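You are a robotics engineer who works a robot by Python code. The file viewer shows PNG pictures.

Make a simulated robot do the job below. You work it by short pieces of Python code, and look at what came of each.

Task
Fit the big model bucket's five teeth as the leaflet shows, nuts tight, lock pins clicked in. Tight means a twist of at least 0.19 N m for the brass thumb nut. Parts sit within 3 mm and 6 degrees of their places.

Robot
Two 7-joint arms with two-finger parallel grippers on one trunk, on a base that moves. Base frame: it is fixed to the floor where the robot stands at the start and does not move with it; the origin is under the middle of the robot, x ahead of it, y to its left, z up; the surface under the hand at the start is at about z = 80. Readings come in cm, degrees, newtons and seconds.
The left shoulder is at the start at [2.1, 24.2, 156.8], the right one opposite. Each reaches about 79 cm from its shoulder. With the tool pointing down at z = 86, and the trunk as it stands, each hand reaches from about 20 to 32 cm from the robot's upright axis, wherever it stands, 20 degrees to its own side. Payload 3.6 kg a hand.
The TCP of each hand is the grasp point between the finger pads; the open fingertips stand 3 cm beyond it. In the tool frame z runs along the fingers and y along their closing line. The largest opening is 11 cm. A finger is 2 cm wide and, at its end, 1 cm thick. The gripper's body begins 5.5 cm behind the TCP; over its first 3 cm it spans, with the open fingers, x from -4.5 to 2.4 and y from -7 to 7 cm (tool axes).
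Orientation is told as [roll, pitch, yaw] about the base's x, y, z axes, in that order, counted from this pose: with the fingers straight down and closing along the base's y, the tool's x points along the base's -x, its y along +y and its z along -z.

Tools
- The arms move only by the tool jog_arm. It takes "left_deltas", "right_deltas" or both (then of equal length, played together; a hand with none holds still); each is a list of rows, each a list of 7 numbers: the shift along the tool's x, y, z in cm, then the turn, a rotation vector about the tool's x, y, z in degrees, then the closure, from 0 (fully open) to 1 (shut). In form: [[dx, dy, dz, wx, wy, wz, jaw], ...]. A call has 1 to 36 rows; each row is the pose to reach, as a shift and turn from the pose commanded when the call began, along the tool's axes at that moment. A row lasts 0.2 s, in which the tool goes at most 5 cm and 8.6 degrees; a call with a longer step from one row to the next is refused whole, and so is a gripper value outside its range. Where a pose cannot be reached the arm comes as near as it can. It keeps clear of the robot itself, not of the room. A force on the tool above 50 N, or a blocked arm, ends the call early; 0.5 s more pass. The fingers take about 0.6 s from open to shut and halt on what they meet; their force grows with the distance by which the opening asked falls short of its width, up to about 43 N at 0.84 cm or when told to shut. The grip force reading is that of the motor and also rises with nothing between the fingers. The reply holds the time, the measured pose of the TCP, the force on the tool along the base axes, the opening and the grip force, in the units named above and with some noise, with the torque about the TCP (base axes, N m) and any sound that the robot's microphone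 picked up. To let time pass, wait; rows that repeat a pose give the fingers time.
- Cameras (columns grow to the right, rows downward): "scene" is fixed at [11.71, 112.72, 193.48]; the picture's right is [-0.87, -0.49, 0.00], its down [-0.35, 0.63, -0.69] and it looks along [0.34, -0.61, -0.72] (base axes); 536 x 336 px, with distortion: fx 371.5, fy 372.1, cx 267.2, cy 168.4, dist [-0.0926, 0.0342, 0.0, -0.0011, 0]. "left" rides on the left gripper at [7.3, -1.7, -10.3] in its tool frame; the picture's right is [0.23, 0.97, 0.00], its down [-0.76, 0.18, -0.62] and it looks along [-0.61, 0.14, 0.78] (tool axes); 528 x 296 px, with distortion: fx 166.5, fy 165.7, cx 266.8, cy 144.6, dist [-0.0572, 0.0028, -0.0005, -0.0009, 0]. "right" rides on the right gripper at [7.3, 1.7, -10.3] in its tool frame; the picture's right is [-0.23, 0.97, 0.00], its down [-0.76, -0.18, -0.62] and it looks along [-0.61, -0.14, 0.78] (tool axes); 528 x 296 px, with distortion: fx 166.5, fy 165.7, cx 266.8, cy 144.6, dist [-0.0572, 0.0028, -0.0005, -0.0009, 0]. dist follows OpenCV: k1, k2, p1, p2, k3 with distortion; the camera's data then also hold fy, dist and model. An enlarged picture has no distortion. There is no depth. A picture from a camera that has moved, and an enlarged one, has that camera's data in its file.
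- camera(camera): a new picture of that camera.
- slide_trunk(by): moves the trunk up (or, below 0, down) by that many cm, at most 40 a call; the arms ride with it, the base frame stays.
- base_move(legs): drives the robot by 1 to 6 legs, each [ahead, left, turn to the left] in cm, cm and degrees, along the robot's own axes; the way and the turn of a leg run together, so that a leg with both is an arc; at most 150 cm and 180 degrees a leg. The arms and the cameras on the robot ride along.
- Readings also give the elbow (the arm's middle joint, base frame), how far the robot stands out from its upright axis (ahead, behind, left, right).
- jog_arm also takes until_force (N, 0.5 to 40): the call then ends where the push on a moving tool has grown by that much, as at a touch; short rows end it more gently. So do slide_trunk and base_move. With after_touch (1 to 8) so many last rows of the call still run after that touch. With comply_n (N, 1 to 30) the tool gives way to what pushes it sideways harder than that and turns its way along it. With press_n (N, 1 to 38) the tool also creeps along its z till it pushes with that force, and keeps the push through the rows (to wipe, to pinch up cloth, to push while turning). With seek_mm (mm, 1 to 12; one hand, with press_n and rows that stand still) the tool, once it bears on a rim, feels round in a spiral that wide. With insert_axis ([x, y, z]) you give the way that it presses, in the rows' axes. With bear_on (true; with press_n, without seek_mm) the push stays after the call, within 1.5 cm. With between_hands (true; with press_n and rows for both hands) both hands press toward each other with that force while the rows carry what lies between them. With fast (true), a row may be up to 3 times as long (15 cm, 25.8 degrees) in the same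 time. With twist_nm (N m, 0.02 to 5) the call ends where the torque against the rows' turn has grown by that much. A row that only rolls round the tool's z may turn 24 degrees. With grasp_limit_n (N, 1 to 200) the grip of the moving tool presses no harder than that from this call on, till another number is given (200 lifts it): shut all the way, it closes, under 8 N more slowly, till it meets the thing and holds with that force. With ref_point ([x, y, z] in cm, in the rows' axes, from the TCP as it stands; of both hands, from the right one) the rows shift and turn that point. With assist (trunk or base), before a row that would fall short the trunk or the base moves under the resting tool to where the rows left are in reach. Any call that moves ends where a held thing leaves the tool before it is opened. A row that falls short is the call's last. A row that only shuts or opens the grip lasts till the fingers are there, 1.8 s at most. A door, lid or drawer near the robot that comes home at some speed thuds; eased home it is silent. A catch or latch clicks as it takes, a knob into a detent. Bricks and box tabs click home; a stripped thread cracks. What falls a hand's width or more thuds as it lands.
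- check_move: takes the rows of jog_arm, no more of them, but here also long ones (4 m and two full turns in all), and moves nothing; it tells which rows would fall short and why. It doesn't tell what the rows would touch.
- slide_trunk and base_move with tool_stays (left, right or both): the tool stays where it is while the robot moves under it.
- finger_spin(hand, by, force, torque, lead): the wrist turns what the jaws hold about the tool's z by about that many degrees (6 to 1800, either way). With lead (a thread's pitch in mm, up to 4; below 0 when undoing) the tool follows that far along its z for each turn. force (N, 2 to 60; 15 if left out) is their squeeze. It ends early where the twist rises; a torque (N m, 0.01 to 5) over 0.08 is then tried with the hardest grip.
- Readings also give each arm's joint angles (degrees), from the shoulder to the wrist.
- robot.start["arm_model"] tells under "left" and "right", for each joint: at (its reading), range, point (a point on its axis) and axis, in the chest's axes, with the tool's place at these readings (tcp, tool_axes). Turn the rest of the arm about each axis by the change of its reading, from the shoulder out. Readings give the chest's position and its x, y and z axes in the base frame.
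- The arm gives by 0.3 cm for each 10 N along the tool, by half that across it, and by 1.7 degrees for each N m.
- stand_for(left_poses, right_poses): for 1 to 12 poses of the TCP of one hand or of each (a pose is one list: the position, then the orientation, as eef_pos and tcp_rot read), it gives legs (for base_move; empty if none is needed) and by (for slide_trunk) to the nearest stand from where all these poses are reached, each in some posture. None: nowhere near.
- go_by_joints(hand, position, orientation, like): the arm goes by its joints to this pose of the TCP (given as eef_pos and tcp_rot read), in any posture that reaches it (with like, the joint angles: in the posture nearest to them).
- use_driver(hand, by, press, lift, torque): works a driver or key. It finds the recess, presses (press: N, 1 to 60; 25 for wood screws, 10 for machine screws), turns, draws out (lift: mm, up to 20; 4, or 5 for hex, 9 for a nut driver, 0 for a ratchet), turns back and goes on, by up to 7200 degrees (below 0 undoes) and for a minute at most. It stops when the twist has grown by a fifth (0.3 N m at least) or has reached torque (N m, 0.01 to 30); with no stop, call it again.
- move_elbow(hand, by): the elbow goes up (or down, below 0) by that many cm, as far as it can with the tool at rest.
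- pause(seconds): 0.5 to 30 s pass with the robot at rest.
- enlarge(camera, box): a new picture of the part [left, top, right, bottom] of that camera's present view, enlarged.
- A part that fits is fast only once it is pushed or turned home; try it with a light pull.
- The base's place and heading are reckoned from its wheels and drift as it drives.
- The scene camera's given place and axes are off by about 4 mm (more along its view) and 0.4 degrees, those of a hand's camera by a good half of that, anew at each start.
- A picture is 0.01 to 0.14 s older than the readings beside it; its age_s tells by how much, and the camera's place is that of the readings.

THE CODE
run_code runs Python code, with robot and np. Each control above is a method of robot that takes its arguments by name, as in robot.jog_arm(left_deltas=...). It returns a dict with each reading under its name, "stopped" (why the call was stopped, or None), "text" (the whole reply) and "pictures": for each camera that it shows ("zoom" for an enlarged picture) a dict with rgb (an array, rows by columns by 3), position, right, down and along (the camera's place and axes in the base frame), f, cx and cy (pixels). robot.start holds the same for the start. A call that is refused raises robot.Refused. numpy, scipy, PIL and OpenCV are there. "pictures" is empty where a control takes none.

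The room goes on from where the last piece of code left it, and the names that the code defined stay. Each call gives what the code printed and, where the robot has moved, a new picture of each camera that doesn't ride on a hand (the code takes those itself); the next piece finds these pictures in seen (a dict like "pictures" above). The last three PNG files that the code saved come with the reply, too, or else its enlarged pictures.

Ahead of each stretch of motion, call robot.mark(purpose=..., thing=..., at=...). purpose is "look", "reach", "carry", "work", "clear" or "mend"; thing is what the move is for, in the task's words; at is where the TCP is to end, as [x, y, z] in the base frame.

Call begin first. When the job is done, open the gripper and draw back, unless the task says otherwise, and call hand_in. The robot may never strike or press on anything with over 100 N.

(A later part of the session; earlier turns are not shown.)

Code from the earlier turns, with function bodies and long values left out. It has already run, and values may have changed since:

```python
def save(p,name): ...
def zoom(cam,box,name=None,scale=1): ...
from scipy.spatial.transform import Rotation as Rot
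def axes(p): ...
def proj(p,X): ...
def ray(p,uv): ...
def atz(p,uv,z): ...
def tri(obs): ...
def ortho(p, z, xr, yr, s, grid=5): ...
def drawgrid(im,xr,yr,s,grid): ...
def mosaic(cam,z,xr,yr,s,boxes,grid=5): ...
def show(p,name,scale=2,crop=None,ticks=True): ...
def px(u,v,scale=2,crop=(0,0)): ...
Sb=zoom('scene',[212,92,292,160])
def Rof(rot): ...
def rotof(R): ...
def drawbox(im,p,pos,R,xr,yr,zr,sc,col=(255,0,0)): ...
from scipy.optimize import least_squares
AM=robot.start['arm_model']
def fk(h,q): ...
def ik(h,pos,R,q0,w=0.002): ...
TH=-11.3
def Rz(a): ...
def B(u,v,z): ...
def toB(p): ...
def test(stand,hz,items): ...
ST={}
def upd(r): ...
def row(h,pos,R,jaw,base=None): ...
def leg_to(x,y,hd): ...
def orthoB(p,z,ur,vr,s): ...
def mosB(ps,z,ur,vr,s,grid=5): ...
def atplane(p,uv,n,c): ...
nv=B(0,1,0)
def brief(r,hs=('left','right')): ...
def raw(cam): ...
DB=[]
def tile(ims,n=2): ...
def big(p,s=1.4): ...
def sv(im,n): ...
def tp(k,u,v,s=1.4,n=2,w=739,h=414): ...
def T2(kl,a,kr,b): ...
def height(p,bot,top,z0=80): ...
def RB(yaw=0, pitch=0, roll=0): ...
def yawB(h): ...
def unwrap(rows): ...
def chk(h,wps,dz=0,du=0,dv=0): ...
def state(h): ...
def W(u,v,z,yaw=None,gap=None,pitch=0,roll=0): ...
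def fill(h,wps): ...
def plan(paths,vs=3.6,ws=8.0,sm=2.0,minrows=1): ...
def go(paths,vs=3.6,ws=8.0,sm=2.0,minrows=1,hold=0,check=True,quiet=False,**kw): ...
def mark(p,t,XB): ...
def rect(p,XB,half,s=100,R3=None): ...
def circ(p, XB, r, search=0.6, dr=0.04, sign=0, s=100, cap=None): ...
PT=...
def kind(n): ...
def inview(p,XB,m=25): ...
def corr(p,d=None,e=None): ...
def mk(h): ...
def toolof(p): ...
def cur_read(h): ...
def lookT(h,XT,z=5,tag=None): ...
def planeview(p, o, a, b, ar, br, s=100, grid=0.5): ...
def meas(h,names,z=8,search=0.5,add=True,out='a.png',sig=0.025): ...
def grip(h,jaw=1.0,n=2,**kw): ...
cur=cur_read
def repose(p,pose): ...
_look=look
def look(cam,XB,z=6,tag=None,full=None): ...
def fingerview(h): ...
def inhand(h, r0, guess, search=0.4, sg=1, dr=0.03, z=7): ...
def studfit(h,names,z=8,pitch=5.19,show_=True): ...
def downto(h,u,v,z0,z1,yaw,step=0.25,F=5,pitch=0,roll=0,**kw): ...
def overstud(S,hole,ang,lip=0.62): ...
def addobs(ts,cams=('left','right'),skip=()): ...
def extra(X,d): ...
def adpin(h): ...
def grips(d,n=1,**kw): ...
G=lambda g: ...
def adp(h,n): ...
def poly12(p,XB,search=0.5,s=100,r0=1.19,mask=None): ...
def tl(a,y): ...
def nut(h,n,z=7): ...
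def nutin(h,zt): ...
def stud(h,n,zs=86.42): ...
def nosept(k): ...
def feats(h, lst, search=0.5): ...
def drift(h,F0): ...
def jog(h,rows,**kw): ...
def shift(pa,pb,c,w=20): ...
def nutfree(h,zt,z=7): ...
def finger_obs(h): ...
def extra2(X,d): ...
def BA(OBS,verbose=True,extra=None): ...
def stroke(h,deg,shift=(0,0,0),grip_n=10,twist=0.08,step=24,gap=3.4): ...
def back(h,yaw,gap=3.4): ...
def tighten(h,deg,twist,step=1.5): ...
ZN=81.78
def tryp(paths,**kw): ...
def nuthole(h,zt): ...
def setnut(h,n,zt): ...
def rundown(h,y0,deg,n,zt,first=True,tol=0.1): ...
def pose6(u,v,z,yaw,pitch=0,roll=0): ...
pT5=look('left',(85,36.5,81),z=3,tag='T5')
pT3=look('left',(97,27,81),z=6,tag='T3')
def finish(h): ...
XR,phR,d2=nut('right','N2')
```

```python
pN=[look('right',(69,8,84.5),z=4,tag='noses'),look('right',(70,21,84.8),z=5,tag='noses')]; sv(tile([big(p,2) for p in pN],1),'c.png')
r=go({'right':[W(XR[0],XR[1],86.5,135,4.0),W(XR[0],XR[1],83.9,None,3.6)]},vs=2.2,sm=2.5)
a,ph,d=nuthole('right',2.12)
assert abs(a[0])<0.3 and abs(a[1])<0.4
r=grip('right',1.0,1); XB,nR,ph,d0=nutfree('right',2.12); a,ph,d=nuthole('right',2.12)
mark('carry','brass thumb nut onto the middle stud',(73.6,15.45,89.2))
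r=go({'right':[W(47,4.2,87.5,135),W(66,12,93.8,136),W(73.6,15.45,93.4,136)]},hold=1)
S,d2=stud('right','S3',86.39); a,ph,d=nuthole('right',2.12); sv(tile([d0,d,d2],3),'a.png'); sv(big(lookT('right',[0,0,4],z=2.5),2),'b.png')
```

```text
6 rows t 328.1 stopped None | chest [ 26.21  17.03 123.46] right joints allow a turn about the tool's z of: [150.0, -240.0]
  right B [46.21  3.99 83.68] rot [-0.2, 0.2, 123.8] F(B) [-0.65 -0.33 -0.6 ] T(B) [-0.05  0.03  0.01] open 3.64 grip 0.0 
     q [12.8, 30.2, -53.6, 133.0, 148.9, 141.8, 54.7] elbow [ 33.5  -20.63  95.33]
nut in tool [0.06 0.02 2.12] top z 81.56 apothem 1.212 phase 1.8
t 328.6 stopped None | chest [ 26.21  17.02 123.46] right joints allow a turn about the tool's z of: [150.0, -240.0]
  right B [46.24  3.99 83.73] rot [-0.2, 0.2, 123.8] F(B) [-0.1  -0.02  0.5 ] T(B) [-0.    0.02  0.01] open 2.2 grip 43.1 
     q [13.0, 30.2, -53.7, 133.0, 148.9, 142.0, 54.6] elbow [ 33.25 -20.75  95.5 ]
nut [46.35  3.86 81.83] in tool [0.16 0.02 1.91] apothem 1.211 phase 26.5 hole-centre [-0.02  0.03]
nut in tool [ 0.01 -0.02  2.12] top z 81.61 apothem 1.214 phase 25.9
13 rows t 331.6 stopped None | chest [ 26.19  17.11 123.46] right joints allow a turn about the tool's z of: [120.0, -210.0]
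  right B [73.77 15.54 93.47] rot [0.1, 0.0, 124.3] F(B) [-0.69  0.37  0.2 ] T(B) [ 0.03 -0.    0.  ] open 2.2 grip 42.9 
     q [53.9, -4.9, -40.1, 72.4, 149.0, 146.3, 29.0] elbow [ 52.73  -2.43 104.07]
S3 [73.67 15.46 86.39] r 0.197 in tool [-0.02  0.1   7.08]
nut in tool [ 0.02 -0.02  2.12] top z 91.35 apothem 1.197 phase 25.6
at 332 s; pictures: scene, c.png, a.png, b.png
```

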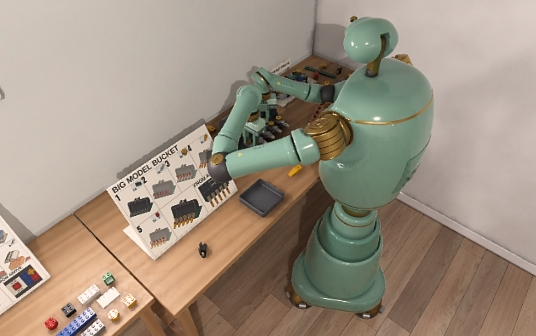

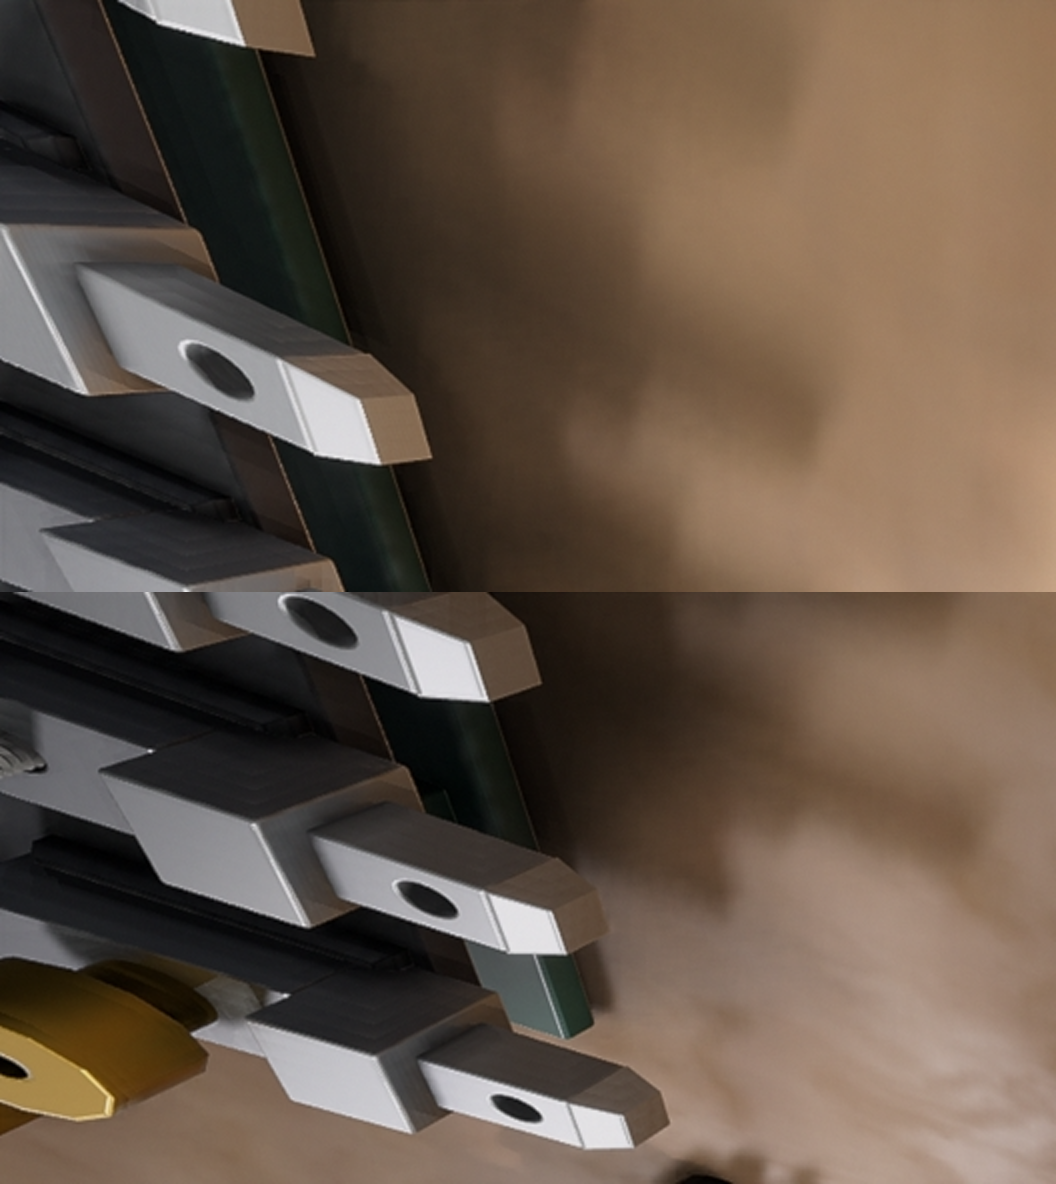

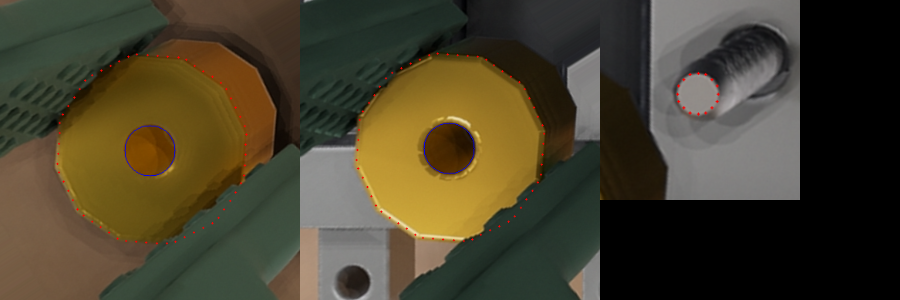

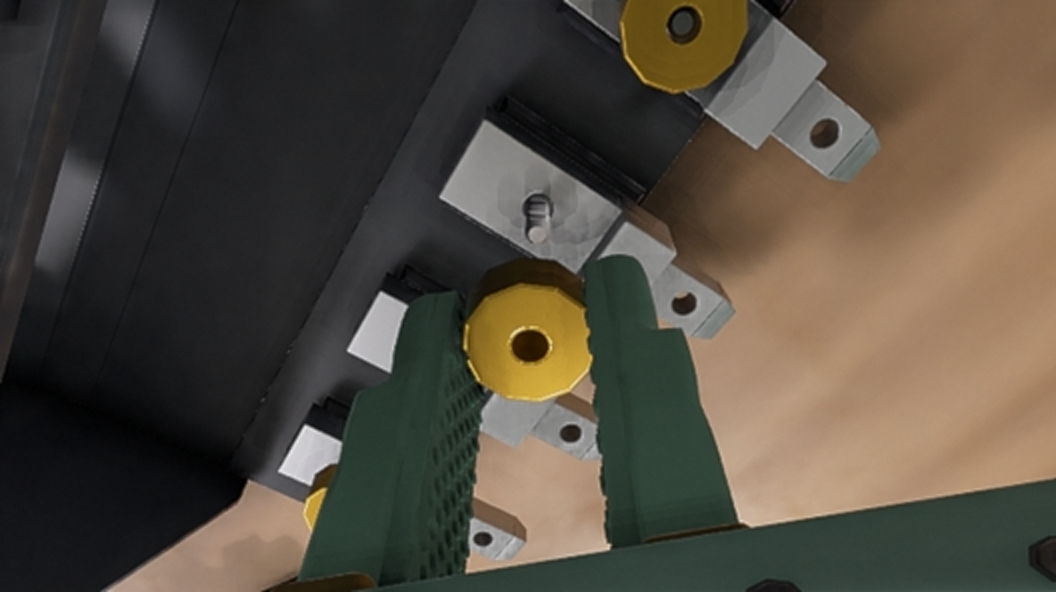

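```python
r,ds=setnut('right','S3',2.03); a,ph,d=nuthole('right',2.03)
c=robot.check_move(right_deltas=[[0,0,0,0,0,24*k,1] for k in range(1,7)])['text']; print(c)
ztop=cur('right')[0][2]-2.03
if 'every row' in c and 86.7<ztop<87.3:
    mark('work','brass thumb nut on the middle stud',(73.6,15.45,88.65))
    r=rundown('right',136,144,12,2.03)
a,ph,d=nuthole('right',2.03); sv(big(lookT('right',[0,0,3],z=3.5),2),'b.png')
```

```text
nut in tool [ 0.07 -0.    2.03] top z 91.44 apothem 1.188 phase 25.1
S3 [73.67 15.46 86.39] r 0.197 in tool [-0.02  0.1   7.08]
shift -0.09 0.11 gap 3.25
t 336.4 stopped stopped in row 22 (right hand): the force on the tool changed by as much as was asked; the commanded pose now lies on the row's line, as far along as the tool got | chest [ 26.23  17.14 123.43] right joints allow a turn about the tool's z of: [70.0, -210.0] stopped in row 22 (right hand): the force on the tool changed by as much as was asked; the commanded pose now lies on the row's line, as far along as the tool got
  right B [73.59 15.48 88.98] rot [0.1, 0.0, 124.3] F(B) [ 1.06  2.35 -1.2 ] T(B) [-0.   -0.04 -0.02] open 2.2 grip 43.1 
     q [47.6, -8.9, -33.6, 68.9, 143.9, 137.9, 28.4] elbow [ 50.    -0.65 101.89]
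nut in tool [ 0.07 -0.01  2.03] top z 86.95 apothem 1.21 phase 26.1
every row is in reach
t 338.5 turned 144 to yaw -9 z 89.02 F [ 6.83  1.06 -2.2 ] Tz 0.01 open 2.28 grip 10.5  []
nut in tool [ 0.22 -0.04  2.03] top z 87.07 apothem 1.206 phase 29.5
t 344.4 turned 145 to yaw -8 z 88.93 F [-5.98  0.84  1.4 ] Tz -0.01 open 2.27 grip 11.2  []
nut in tool [-0.1  -0.    2.03] top z 86.89 apothem 1.207 phase 14.8
t 349.7 turned 144 to yaw -8 z 88.84 F [-1.88  0.75  0.9 ] Tz 0.04 open 2.26 grip 11.1  []
nut in tool [0.02 0.01 2.03] top z 86.89 apothem 1.207 phase 0.5
t 354.6 turned 145 to yaw -9 z 88.89 F [1.08 2.26 1.6 ] Tz 0.0 open 2.28 grip 11.5  []
nut in tool [-0.02 -0.05  2.03] top z 86.77 apothem 1.208 phase 15.0
t 359.3 turned 145 to yaw -8 z 88.95 F [3.61 0.31 1.9 ] Tz 0.02 open 2.29 grip 11.3  []
nut in tool [-0.01  0.03  2.03] top z 86.88 apothem 1.205 phase 0.2
t 364.1 turned 145 to yaw -8 z 88.77 F [-2.49  1.75  0.3 ] Tz -0.03 open 2.27 grip 11.7  []
nut in tool [ 0.01 -0.05  2.03] top z 86.71 apothem 1.204 phase 15.3
t 368.9 turned 144 to yaw -8 z 88.79 F [-1.65  0.08  1.3 ] Tz -0.01 open 2.25 grip 12.2  []
nut in tool [ 0.01 -0.08  2.03] top z 86.79 apothem 1.209 phase 30.0
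t 373.8 turned 145 to yaw -8 z 88.65 F [-1.8   0.35  1.5 ] Tz -0.01 open 2.29 grip 11.1  []
nut in tool [ 0.04 -0.02  2.03] top z 86.59 apothem 1.211 phase 16.8
t 378.4 turned 144 to yaw -8 z 88.7 F [-1.86  1.16  1.3 ] Tz -0.04 open 2.26 grip 11.3  []
nut in tool [ 0.05 -0.05  2.03] top z 86.66 apothem 1.208 phase 0.1
t 383.0 turned 144 to yaw -8 z 88.69 F [-2.31 -0.16 -0.5 ] Tz 0.01 open 2.27 grip 11.7  []
nut in tool [-0.04 -0.06  2.03] top z 86.64 apothem 1.211 phase 15.0
t 387.8 turned 96 to yaw 41 z 88.56 F [-0.88 -1.71  1.  ] Tz 0.03 open 2.28 grip 11.1 stopped in row 7 (right hand): the torque grew by the amount asked; the commanded pose is now the measured one []
total 1541
nut in tool [-0.06 -0.01  2.03] top z 86.53 apothem 1.207 phase 17.0
at 388 s; pictures: scene, b.png
```

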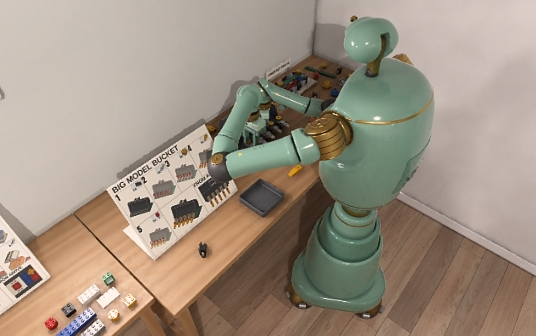

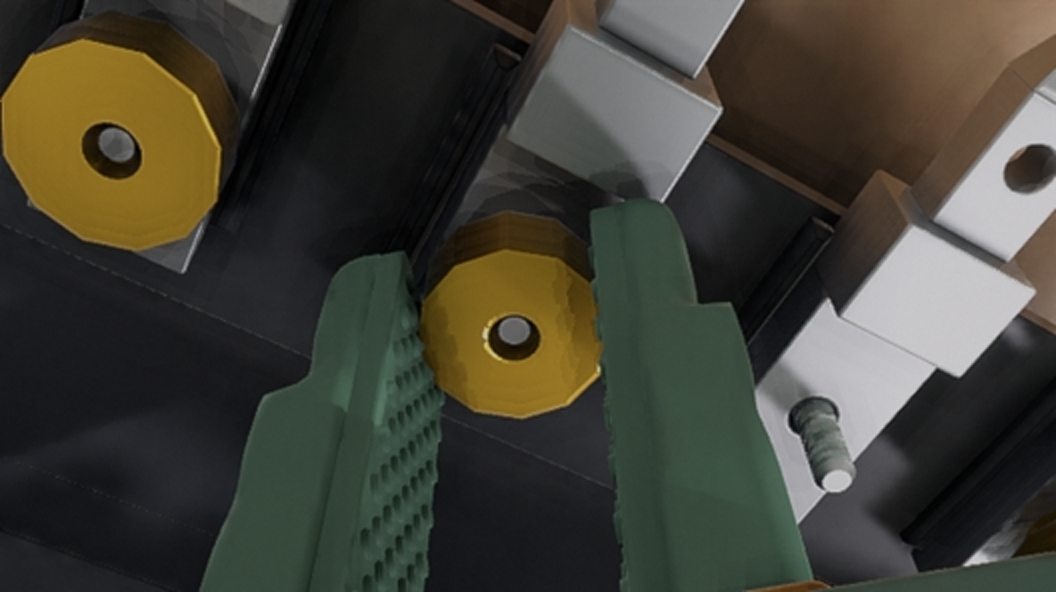

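```python
r=finish('right'); a,ph,d=nuthole('right',2.03)
pT5b=look('left',(85,36.5,81),z=6,tag='T5'); pT3b=look('left',(97,27,81),z=8,tag='T3'); pW=look('left',(98,38,82),z=3,tag='wall')
sv(tile([big(pT5),big(pT3),big(pT5b),big(pT3b)]),'a.png'); sv(big(pW,2),'b.png')
```

```text
t 390.7 stopped stopped in row 7 (right hand): the torque grew by the amount asked; the commanded pose is now the measured one | chest [ 26.21  17.12 123.47] right joints allow a turn about the tool's z of: [20.0, -310.0] stopped in row 7 (right hand): the torque grew by the amount asked; the commanded pose is now the measured one
  right B [73.59 15.41 88.56] rot [0.2, 0.4, 21.6] F(B) [-1.57 -0.82  0.1 ] T(B) [-0.01  0.01 -0.15] open 2.21 grip 42.0 
     q [43.9, -15.5, -22.6, 67.8, 129.1, 139.2, 121.7] elbow [ 48.82   2.13 101.3 ]
turned 8.0
t 392.0 stopped None | chest [ 26.2   17.12 123.47] right joints allow a turn about the tool's z of: [20.0, -320.0]
  right B [73.6  15.41 88.56] rot [0.0, 0.4, 19.5] F(B) [-2.04 -0.51  0.3 ] T(B) [-0.02  0.05  0.27] open 2.21 grip 41.7 
     q [43.9, -15.9, -21.9, 67.6, 128.3, 139.2, 123.3] elbow [ 48.78   2.29 101.65]
nut in tool [-0.05 -0.01  2.03] top z 86.53 apothem 1.209 phase 7.9
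at 392 s; pictures: scene, a.png, b.png
```

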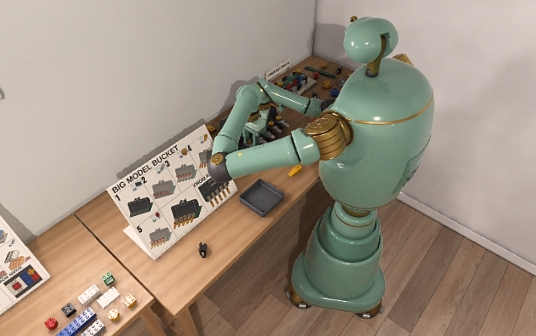

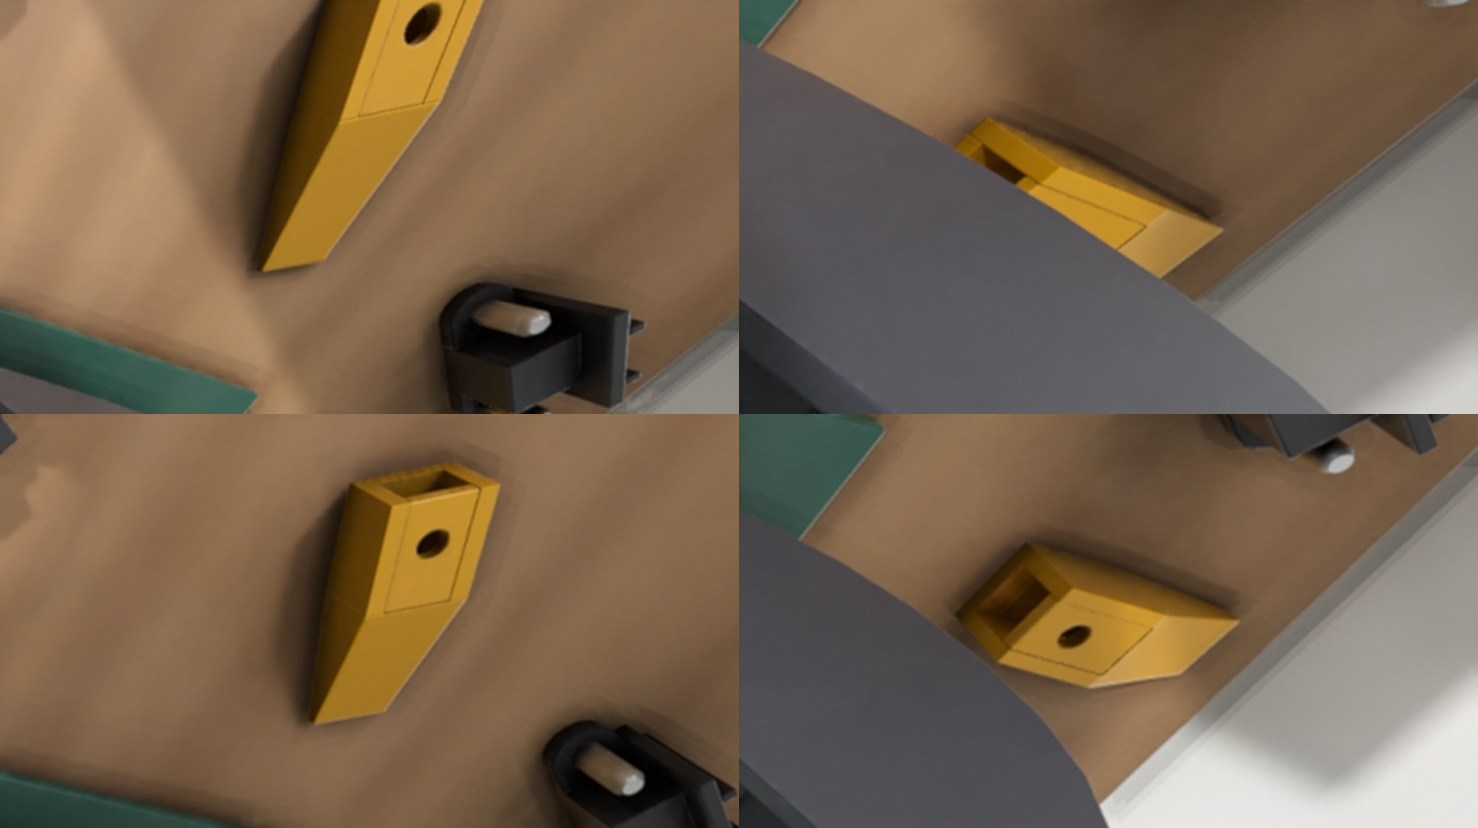

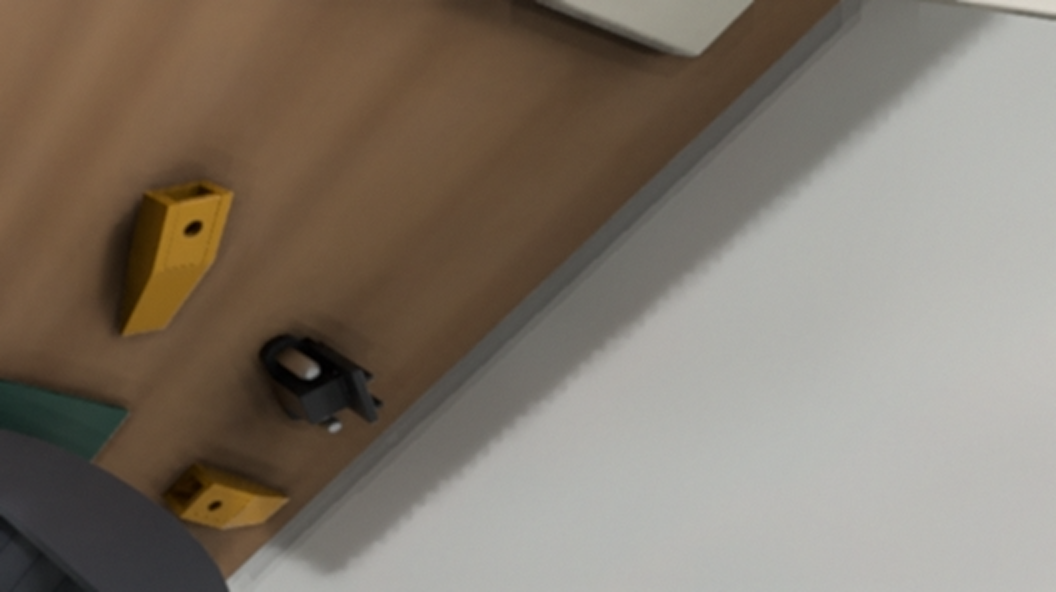

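```python
qW=corr(pW)
print('bench back edge',[toB(atz(qW,px(*a),79.97)) for a in [(838,5),(560,265),(230,578)]])
print('green corner',toB(atz(qW,px(128,408),80.4)))
# scene bias from stud tops
bias=np.mean([toB(atz(Sb,px(*a),86.39))-PT['S%d'%(k+1)] for k,a in enumerate([(496,477),(574,419),(649,362),(722,308),(793,255)])],0); print('scene bias',bias)
Sc=dict(Sb); Sc['position']=Sb['position']-B(*bias); Sc['cam']='scene'
X,e=tri([(qW,px(335,572)),(Sc,px(57,252))]); print('shadow corner on wall',toB(X),e)
print('profile'); vS=PT['S1'][1]+3.05
for a in [(493,584),(318,292),(300,281),(245,271),(226,283),(216,315),(220,370),(240,415)]: print(toB(atplane(Sc,px(*a),nv,vS)))
print('ears',[toB(atplane(Sc,px(*a),nv,15.45+2.7)) for a in [(378,107),(392,93),(470,107),(486,128)]])
# tooth T5 corners from two left views
qa,qb=corr(pT5),corr(pT5b)
def T_(a,b): X,e=tri([(qa,tp(0,*a)),(qb,tp(2,*b))]); return toB(X),e
for n,a,b in [('hole',(422,23),(432,544)),('shoulderL',(341,122),(366,617)),('shoulderR',(439,102),(467,599)),('tipL',(261,271),(314,724)),('tipR',(324,261),(385,712))]: print(n,*T_(a,b))
print('T5 top',[toB(atz(qb,tp(2,*a),81.75)) for a in [(391,505),(499,483),(366,617),(467,599),(432,544)]],'bottom',[toB(atz(qb,tp(2,*a),79.97)) for a in [(351,484),(454,462),(314,724),(385,712)]])
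qc=corr(pT3b); print('T3 top',[toB(atz(qc,tp(3,*a),81.75)) for a in [(1073,589),(1000,661),(1164,617),(1088,687),(1074,635)]],'bottom',[toB(atz(qc,tp(3,*a),79.97)) for a in [(1030,544),(957,615),(1239,620),(1180,675)]])
```

```text
bench back edge [array([103.07,  50.37,  79.97]), array([102.91,  40.67,  79.97]), array([102.86,  21.08,  79.97])]
green corner [88.89 30.28 80.4 ]
scene bias [ 0.14  1.48 -0.  ]
shadow corner on wall [103.8   24.96  83.05] [0.041, 0.041]
profile
[71.12 28.88 83.59]
[80.8  28.88 94.97]
[81.89 28.88 95.  ]
[85.43 28.88 93.71]
[86.8  28.88 92.33]
[87.75 28.88 90.  ]
[87.93 28.88 86.68]
[86.9  28.88 84.55]
ears [array([87.51, 18.15, 95.59]), array([86.53, 18.15, 96.83]), array([81.64, 18.15, 98.37]), array([80.71, 18.15, 97.68])]
hole [85.03 38.66 81.49] [0.001, 0.001]
shoulderL [84.73 36.74 81.45] [0.007, 0.007]
shoulderR [86.82 37.69 81.45] [0.015, 0.015]
tipL [86.53 33.43 79.94] [0.038, 0.038]
tipR [88.24 34.18 79.93] [0.012, 0.012]
T5 top [array([83.26, 39.26, 81.75]), array([85.35, 40.25, 81.75]), array([84.48, 36.8 , 81.75]), array([86.57, 37.75, 81.75]), array([84.82, 38.7 , 81.75])] bottom [array([83.35, 39.22, 79.97]), array([85.43, 40.23, 79.97]), array([86.55, 33.44, 79.97]), array([88.22, 34.19, 79.97])]
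T3 top [array([94.85, 27.86, 81.75]), array([94.71, 25.62, 81.75]), array([97.49, 27.63, 81.75]), array([97.33, 25.39, 81.75]), array([95.84, 26.7 , 81.75])] bottom [array([94.96, 27.85, 79.97]), array([94.72, 25.59, 79.97]), array([101.59,  27.01,  79.97]), array([101.52,  25.17,  79.97])]
at 392 s; pictures: none, as the robot has not moved
```

```python
mark('clear','brass thumb nut on the middle stud',(73.6,15.4,94))
r=grip('right',G(3.4),1)
r=go({'right':[W(73.6,15.4,90.5,55,3.4),W(73.3,15.4,95,115,3.6)]})
mark('reach','brass thumb nut behind the bucket',(93.6,17.5,84))
t=B(22.6,22,0); lg=leg_to(t[0],t[1],TH+55); print(lg)
r=upd(robot.base_move(legs=[lg],tool_stays='right')); brief(r); print(ST['robot x, y, heading'],toB([*ST['robot x, y, heading'][:2],0]),ST['stands out'])
```

```text
t 392.7 stopped None | chest [ 26.21  17.12 123.47] right joints allow a turn about the tool's z of: [20.0, -320.0]
  right B [73.58 15.44 88.61] rot [0.1, 0.5, 18.8] F(B) [0.39 0.08 0.  ] T(B) [-0.01 -0.04 -0.01] open 3.38 grip 0.1 
     q [43.9, -16.0, -21.9, 67.7, 128.1, 139.4, 123.7] elbow [ 48.35   2.68 101.17]
13 rows t 395.8 stopped None | chest [ 26.39  17.03 123.44] right joints allow a turn about the tool's z of: [140.0, -230.0]
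  right B [73.28 15.38 94.98] rot [-0.3, 0.2, 104.1] F(B) [ 0.57 -0.8  -0.3 ] T(B) [ 0.   -0.02  0.05] open 3.52 grip 0.0 
     q [56.1, -2.6, -43.3, 75.3, 152.0, 149.0, 50.8] elbow [ 53.63  -3.58 105.09]
[2.648440185163065, 4.492910218796867, 54.800000000000004]
t 403.9 stopped None | chest [ 24.79  25.27 123.54] 
  left B [ 29.33  65.3  101.13] rot [0.3, -0.3, -46.0] F(B) [ 0.55 -0.2   0.7 ] T(B) [ 0.01 -0.02 -0.03] open 3.61 grip 0.1 
     q [68.9, 45.6, -64.1, 122.1, 124.4, -131.2, 28.1] elbow [  1.45  70.09 113.56]
  right B [73.18 15.76 95.03] rot [-0.5, 0.2, 104.5] F(B) [0.04 0.31 0.5 ] T(B) [ 0.02 -0.01  0.02] open 3.52 grip 0.1 
     q [-22.0, 39.9, 39.0, 134.0, 164.4, 160.6, 54.6] elbow [ 58.43  -6.01 101.94]
[26.52, 16.99, 44.3] [22.68 21.86  0.  ] [45.3, 31.4, 51.8, 53.2]
at 404 s; pictures: scene
```

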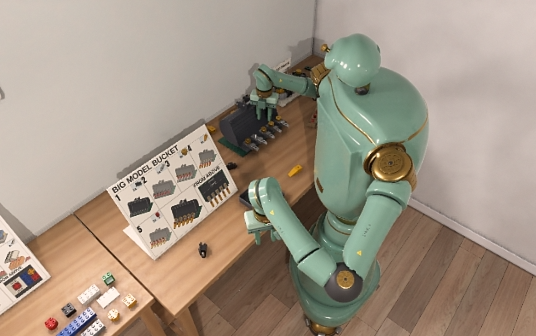

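```python
COR=dict(R=np.eye(3),t=np.zeros(3))
RAWST={}
def upd(r):
    for k,v in r.items():
        if k in('pictures','text','arm_model'): continue
        RAWST[k]=v
    applycor(); return r
def applycor():
    for k,v in RAWST.items():
        if k.endswith('_eef_pos') or k.endswith('_elbow') or k=='chest position': v=(COR['R']@np.array(v,float)+COR['t']).round(3).tolist()
        elif k.endswith('_tcp_rot'): v=rotof(COR['R']@Rof(v)).round(2).tolist()
        ST[k]=v
RAWST.update(ST)
def look(cam,XB,z=6,tag=None,full=None):
    full=dict(full or raw(cam)); full['cam']=cam
    if cam!='scene': full=repose(full,cur(cam))
    p=_look(cam,XB,z,tag,full)
    if cam!='scene': p=repose(p,cur(cam)); DB[-1]=p
    return p
ps=[look('right',(72,v,85),z=2.2) for v in (8,18)]
sv(mosB([corr(p) for p in ps],86.5,(64,80),(0,30),48,grid=1),'a.png'); sv(big(raw('right'),2),'b.png')
```

```text
at 404 s; pictures: a.png, b.png
```

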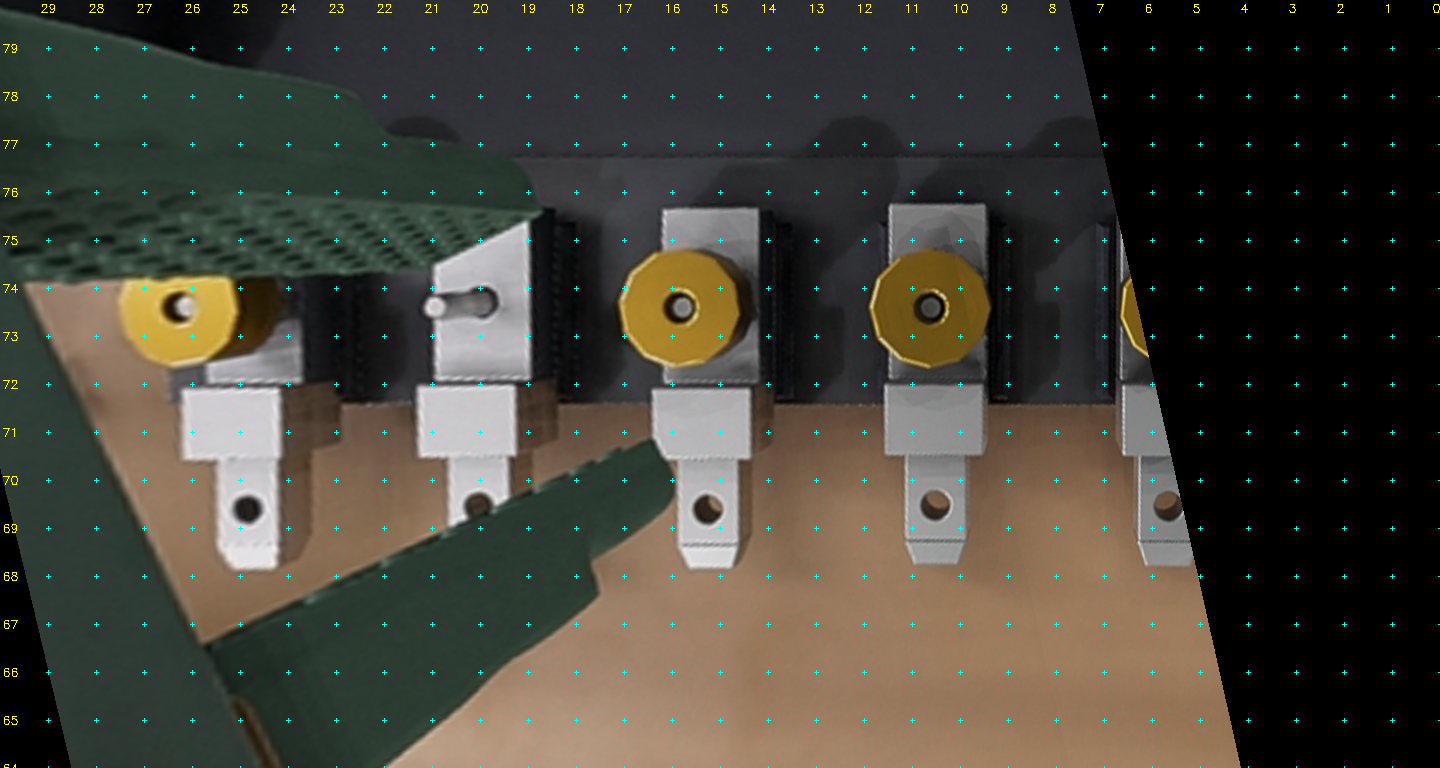

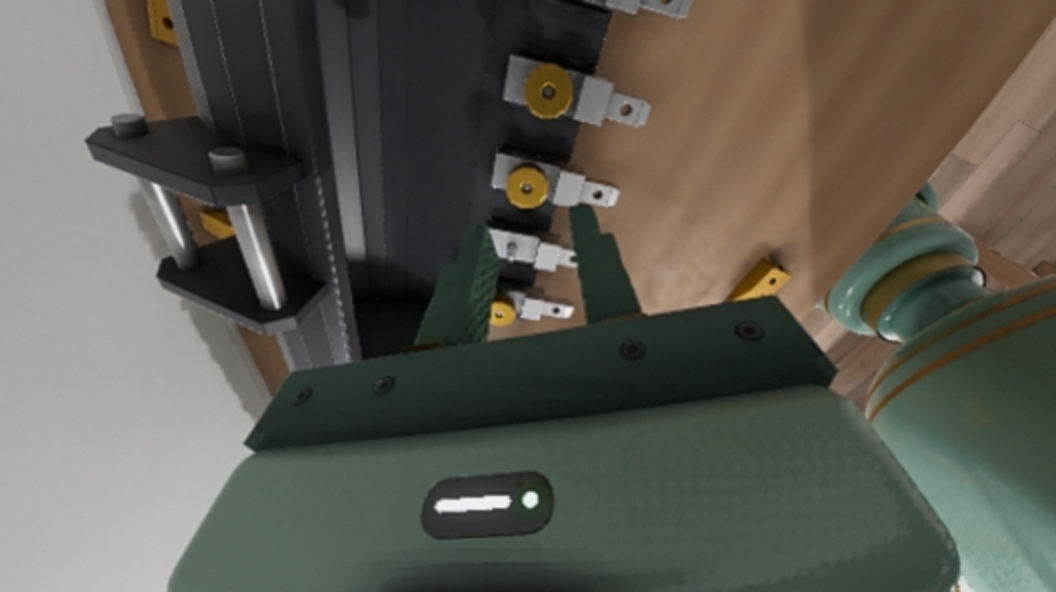

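```python
def reloc(h,items):
    A=[];Bm=[]
    for k,guess in items:
        p=look(h,guess,z=7); X,ap,ph,Xh,d=poly12(corr(p),[guess[0],guess[1],86.53],0.5); Xc=X if np.linalg.norm(X-Xh)<0.1 else Xh
        print(k,X,Xh,round(ap,3)); A.append(B(*Xc)[:2]); Bm.append(B(*PT['S%d'%k])[:2])
    A=np.array(A);Bm=np.array(Bm); a=A-A.mean(0); b=Bm-Bm.mean(0); ang=np.degrees(np.arctan2((a[:,0]*b[:,1]-a[:,1]*b[:,0]).sum(),(a*b).sum()))
    R=Rz(ang); t=np.r_[Bm.mean(0),0]-R@np.r_[A.mean(0),0]; COR['t']=R@COR['t']+t; COR['R']=R@COR['R']; applycor(); print('turn',ang,'shift',toB(np.r_[Bm.mean(0)-A.mean(0),0]))
reloc('right',[(4,(73.59,10.63,86.53)),(3,(73.61,15.82,86.53)),(1,(73.63,26.25,86.53))])
print(state('right'))
path=[W(73.3,12,101.5,112,3.6),W(82,7,103.5,100,3.6),W(92,10,103.5,90,3.6),W(94.3,17.3,101,90,3.6,pitch=2)]
print(tryp({'right':path}))
print(tryp({'right':[W(73.3,15.4,103,112,3.6),W(93,17.3,103.5,90,3.6)]}))
print(tryp({'right':path+[W(94.3,17.3,84,90,3.6,pitch=4)]}))
```

```text
4 [73.58 10.64 86.53] [73.58 10.64 86.53] 1.209
3 [73.58 15.86 86.53] [73.58 15.86 86.53] 1.211
1 [73.57 26.27 86.53] [73.58 26.29 86.53] 1.195
turn -0.7485617409790531 shift [ 0.06 -0.41  0.  ]
[ 73.21  15.36  95.03 115.05  -0.54   0.03   0.67]
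right hand would fall short: row 2, 3, 4, 5, 6, 7, 8, 9, 10, 11 (row 2: joint 5, 6 at its end (1 is at the shoulder); short by 2.1 cm and 1.0 degrees; another posture of the arm reaches the last pose; with assist the robot looks for a place from which the rows are in reach)
right hand would fall short: row 2, 3, 4, 5, 6, 7, 8, 9, 10 (row 2: joint 5, 6 at its end (1 is at the shoulder); short by 2.4 cm and 1.0 degrees; another posture of the arm reaches the last pose; with assist the robot looks for a place from which the rows are in reach)
right hand would fall short: row 2, 3, 4, 5, 6, 7, 8, 9, 10 (row 2: joint 5, 6 at its end (1 is at the shoulder); short by 2.3 cm and 1.0 degrees; another posture of the arm reaches the last pose; with assist the robot looks for a place from which the rows are in reach)
at 404 s; pictures: scene, 894_zoom.png, 896_zoom.png, 898_zoom.png
```

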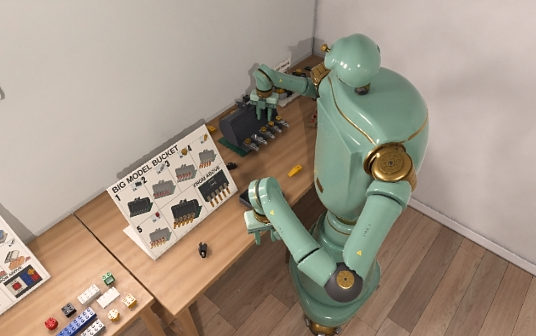

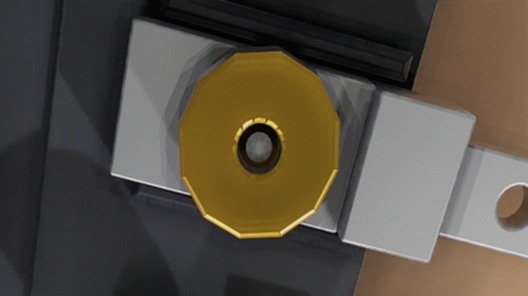

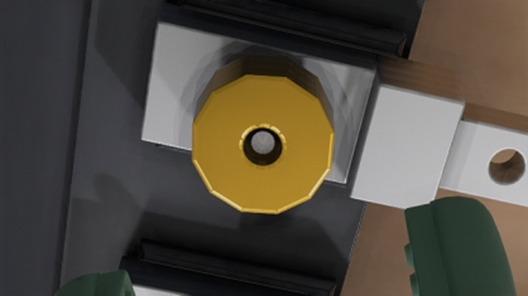

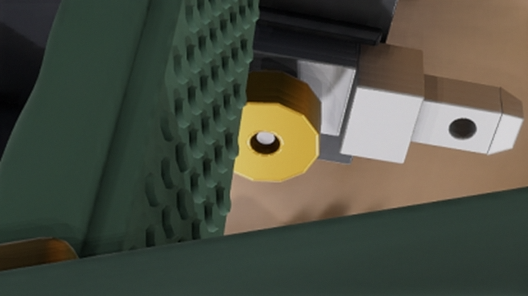

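```python
def chest():
    return np.array(ST['chest position']),COR['R']@np.array(ST['chest axes']).T
def fkB(h,q,ch=None):
    c,Rc=ch or chest(); p,R,pts=fk(h,q); return toB(c+Rc@p),Rc@R,np.array([toB(c+Rc@x) for x in pts])
q=np.array(ST['right_joint angles']); print(fkB('right',q)[0],fkB('right',q)[2][[1,3,5]],toB(ST['right_elbow']))
def ik5(h,w,j5,q0,ch=None):
    c,Rc=ch or chest(); pos=Rc.T@(B(*w[:3])-c); R=Rc.T@RB(*w[3:6]); idx=[0,1,2,3,5,6]
    def f(x):
        q=np.zeros(7); q[idx]=x; q[4]=j5; p,Rq,_=fk(h,q); return np.r_[p-pos,Rot.from_matrix(Rq@R.T).as_rotvec()*20]
    s=least_squares(f,np.array(q0,float)[idx]); q=np.zeros(7); q[idx]=s.x; q[4]=j5; return q,np.linalg.norm(s.fun)
def scan(h,w,j5s,q0,ch=None):
    print(w); lo,hi=np.array(AM[h]['range']).T
    for j5 in j5s:
        q,e=ik5(h,w,j5,q0,ch)
        if e<0.05: q0=q; print('   ',q.round(0),'elbow',fkB(h,q,ch)[2][3].round(1),'' if (np.all(q>lo)&np.all(q<hi)) else 'LIMIT')
        else: print('    j5',j5,'none')
for w in [(73.3,15.4,99.5,115,0,0),(82,7,99.5,100,0,0),(92,8,99.5,90,0,0),(94,17.4,99.5,90,0,0),(93.7,17.4,83.9,90,4,0),(96.1,26.7,83.3,-4.5,0,0),(97,11,83.3,80,0,0)]:
    scan('right',w,[163,150,130],[10,50,20,90,160,130,60])
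```

```text
[73.27 15.47 95.09] [[ 45.79  13.12 123.36]
 [ 58.24  -6.39 102.22]
 [ 73.07  15.46 114.09]] [ 58.18  -6.22 101.94]
(73.3, 15.4, 99.5, 115, 0, 0)
    [-23.  47.  45. 136. 163. 174.  49.] elbow [ 61.2  -7.3 105.2] LIMIT
    [-23.  47.  45. 136. 150. 187.  36.] elbow [ 61.2  -7.3 105.3] LIMIT
    [-32.  53.  47. 136. 130. 214.  15.] elbow [ 61.9  -9.3 108.6] LIMIT
(82, 7, 99.5, 100, 0, 0)
    [-25.  47.  58. 115. 163. 168.  43.] elbow [ 60.8  -8.1 105.8] LIMIT
    [-23.  46.  57. 115. 150. 180.  30.] elbow [ 60.8  -7.7 105.4] LIMIT
    [-30.  49.  59. 115. 130. 206.   9.] elbow [ 60.8  -9.3 107.4] LIMIT
(92, 8, 99.5, 90, 0, 0)
    [ -3.  56.  44.  90. 163. 158.  50.] elbow [ 67.6  -2.8 107.4] 
    [  1.  54.  44.  90. 150. 167.  39.] elbow [ 67.6  -1.7 106.4] LIMIT
    [  2.  53.  44.  90. 130. 186.  20.] elbow [ 67.6  -1.2 106. ] LIMIT
(94, 17.4, 99.5, 90, 0, 0)
    [ 20.  56.  20.  84. 163. 155.  61.] elbow [ 71.2   3.1 107.9] 
    [ 22.  53.  22.  84. 150. 164.  50.] elbow [ 70.9   4.4 106.8] 
    [ 23.  50.  24.  84. 130. 180.  32.] elbow [ 70.8   5.4 106.1] LIMIT
(93.7, 17.4, 83.9, 90, 4, 0)
    [ 21.  39.  24.  66. 163. 127.  66.] elbow [ 67.6   8.3 101.4] 
    [ 24.  34.  32.  66. 150. 131.  57.] elbow [ 67.   10.7 100.4] 
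    [ 31.  26.  44.  66. 130. 134.  45.] elbow [66.3 15.  99.8] 
(96.1, 26.7, 83.3, -4.5, 0, 0)
    [ 37.  35.  13.  54. 163. 115. 172.] elbow [ 69.6  15.1 103. ] 
    [ 39.  29.  23.  54. 150. 117. 165.] elbow [ 68.7  17.3 102.4] 
    [ 44.  21.  40.  54. 130. 117. 155.] elbow [ 67.7  21.3 102.4] 
(97, 11, 83.3, 80, 0, 0)
    [ 21.  41.  34.  58. 163. 117.  70.] elbow [ 68.3   7.3 102.3] 
    [ 26.  36.  42.  58. 150. 120.  63.] elbow [ 68.1   9.8 101.6] 
    [ 35.  30.  56.  58. 130. 120.  52.] elbow [ 68.2  14.2 101.5]
at 404 s; pictures: none, as the robot has not moved
```

```python
r=upd(robot.slide_trunk(by=7.5)); brief(r,['right']); print(ST['chest axes'])
path=[W(82,15,103,103,3.6),W(92,17,103,92,3.6),W(95,17.4,99,90,3.6,pitch=2)]
print(tryp({'right':path})); print(tryp({'right':path+[W(93.7,17.4,83.9,90,3.6,pitch=4)]}))
scan('right',(93.7,17.4,83.9,90,4,0),[163,150,130,110],[10,50,20,90,160,130,60])
```

```text
t 405.4 stopped None | chest [ 24.05  24.14 131.14] 
  right B [ 73.29  15.53 102.34] rot [-0.4, 0.2, 103.85] F(B) [0.04 0.31 1.3 ] T(B) [0.03 0.03 0.01] open 3.52 grip 0.1 
     q [-20.0, 40.3, 35.1, 131.3, 159.5, 163.9, 51.6] elbow [ 58.54  -6.47 109.44]
[[0.716, 0.6956, -0.0595], [-0.6968, 0.7172, 0.0001], [0.0427, 0.0414, 0.9982]]
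every row is in reach
every row is in reach
(93.7, 17.4, 83.9, 90, 4, 0)
    [ 28.  34.  27.  44. 163. 105.  70.] elbow [ 67.4  11.7 109.2] 
    [ 31.  29.  38.  44. 150. 106.  64.] elbow [ 67.   13.7 108.9] 
    [ 38.  24.  56.  44. 130. 105.  56.] elbow [ 66.8  17.1 109.3] 
    [ 47.  20.  77.  44. 110.  98.  50.] elbow [ 67.4  20.4 111.1]
at 405 s; pictures: scene
```

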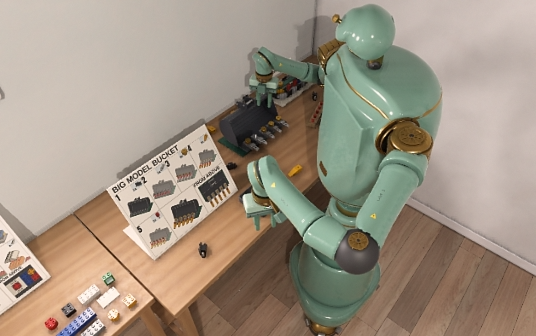

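```python
r=go({'right':[W(82,15.5,103.2,103,3.6),W(93.5,17,103.2,92,3.6),W(95,17.4,95,90,3.6,pitch=1)]},hold=1)
sv(big(raw('right'),2.5),'a.png')
ps=[look('right',(95,v,80.5),z=2.4) for v in (10,26,17.5)]
sv(mosB([corr(p) for p in ps],81.75,(86,105),(2,32),45,grid=1),'b.png')
```

```text
11 rows t 408.0 stopped None | chest [ 23.98  24.08 131.04] right joints allow a turn about the tool's z of: [140.0, -240.0]
  right B [95.02 17.28 95.24] rot [1.1, -0.1, 78.65] F(B) [-0.39 -0.08 -0.3 ] T(B) [ 0.   -0.02 -0.04] open 3.52 grip 0.1 
     q [28.0, 34.5, 32.1, 65.9, 142.7, 135.2, 53.3] elbow [ 67.45  11.13 109.44]
at 408 s; pictures: scene, a.png, b.png
```

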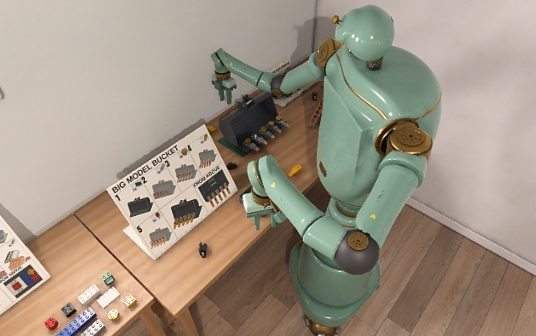

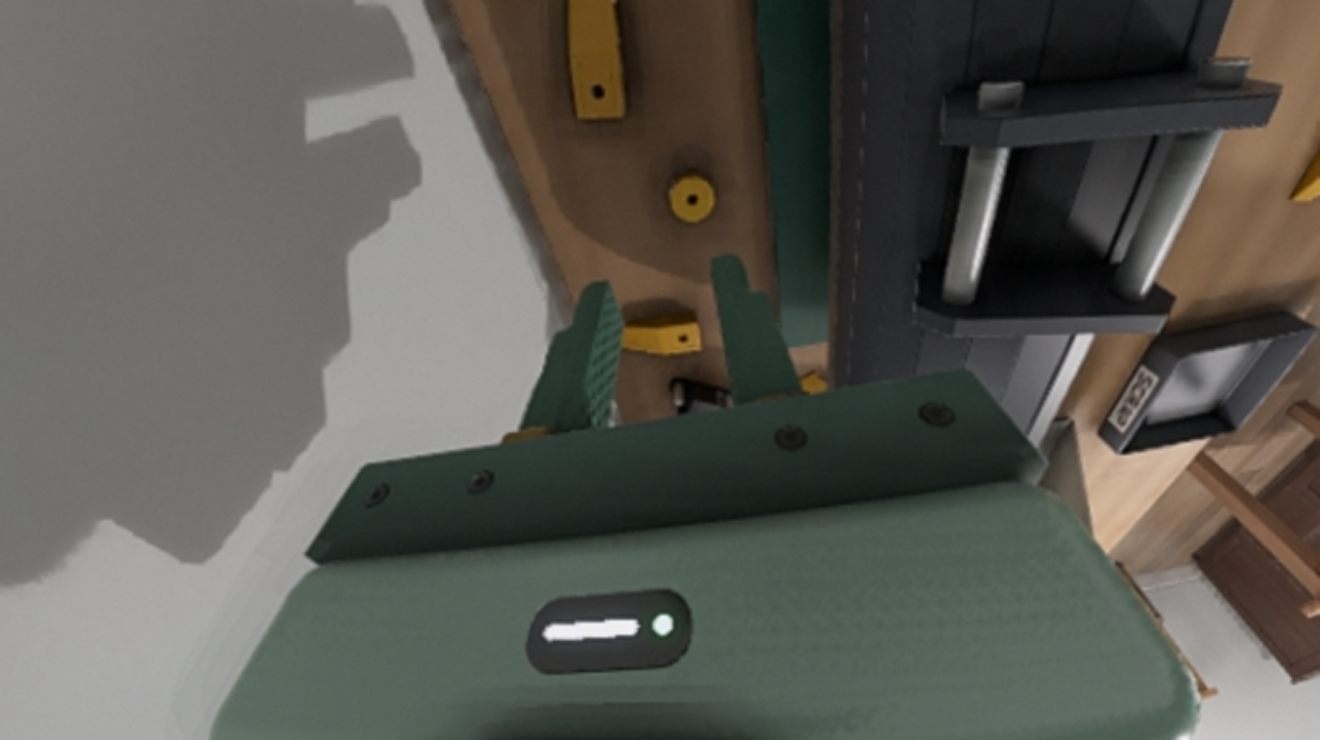

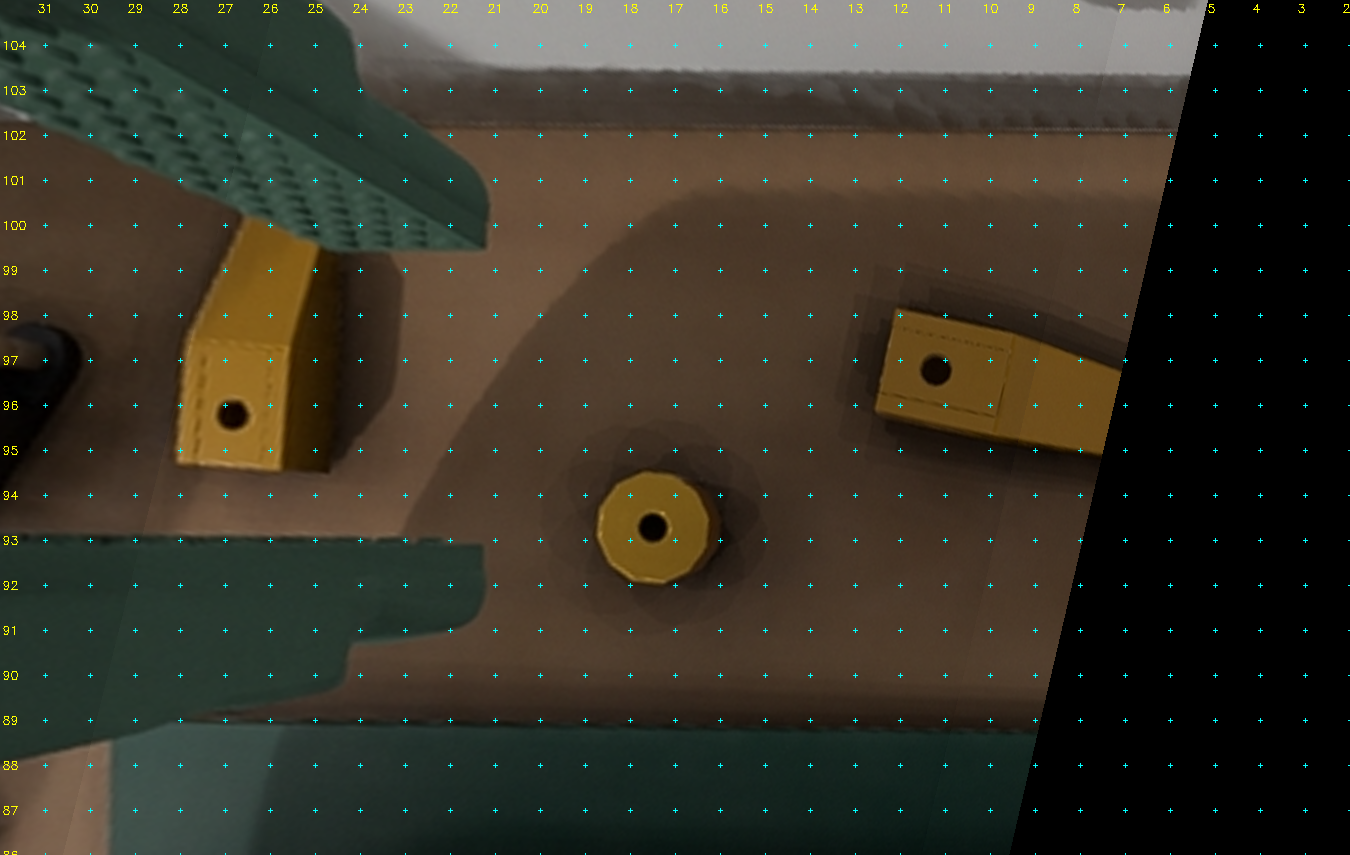

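```python
PT['N5']=[93.28,17.5,ZN]; X,ph,d=nut('right','N5')
pT4=look('right',(96.4,9.5,81),z=3,tag='T4'); pT3c=look('right',(97,26.7,81),z=6,tag='T3')
R6=RB(90,6); tcp=X-toB(R6@np.array([0,0,2.1])); print(tcp)
r=go({'right':[W(tcp[0]+0.9,tcp[1],90,90,3.6,pitch=6),W(tcp[0]+0.3,tcp[1],86,90,3.6,pitch=6),W(*tcp,90,3.6,pitch=6)]},vs=1.3,ws=3,until_force=6)
p=lookT('right',[0,0,2.1],z=6); X2,ap,ph,Xh,d=poly12(corr(p),X); pos,R=cur('right'); print(X2,ap,R.T@(B(*X2)-pos))
sv(tile([big(raw('right')),big(p)]),'a.png'); sv(big(zoom('scene',[195,65,285,140]),2),'b.png')
```

```text
N5 [93.28 17.52 81.78] apothem 1.213 phase 24.1 hole [93.27 17.52 81.78] in tool [-0.21  1.49 13.49]
[93.5  17.52 83.87]
11 rows t 413.1 stopped None | chest [ 23.99  24.07 131.06] right joints allow a turn about the tool's z of: [120.0, -240.0]
  right B [93.5  17.58 83.74] rot [5.7, 0.0, 78.85] F(B) [-0.43  0.12 -0.6 ] T(B) [-0.01  0.01  0.  ] open 3.52 grip 0.0 
     q [34.9, 27.7, 44.9, 42.1, 141.2, 107.3, 60.0] elbow [ 67.19  14.76 108.99]
[93.36 17.48 81.78] 1.1990544493652697 [ 0.1  -0.06  1.96]
at 413 s; pictures: scene, a.png, b.png
```

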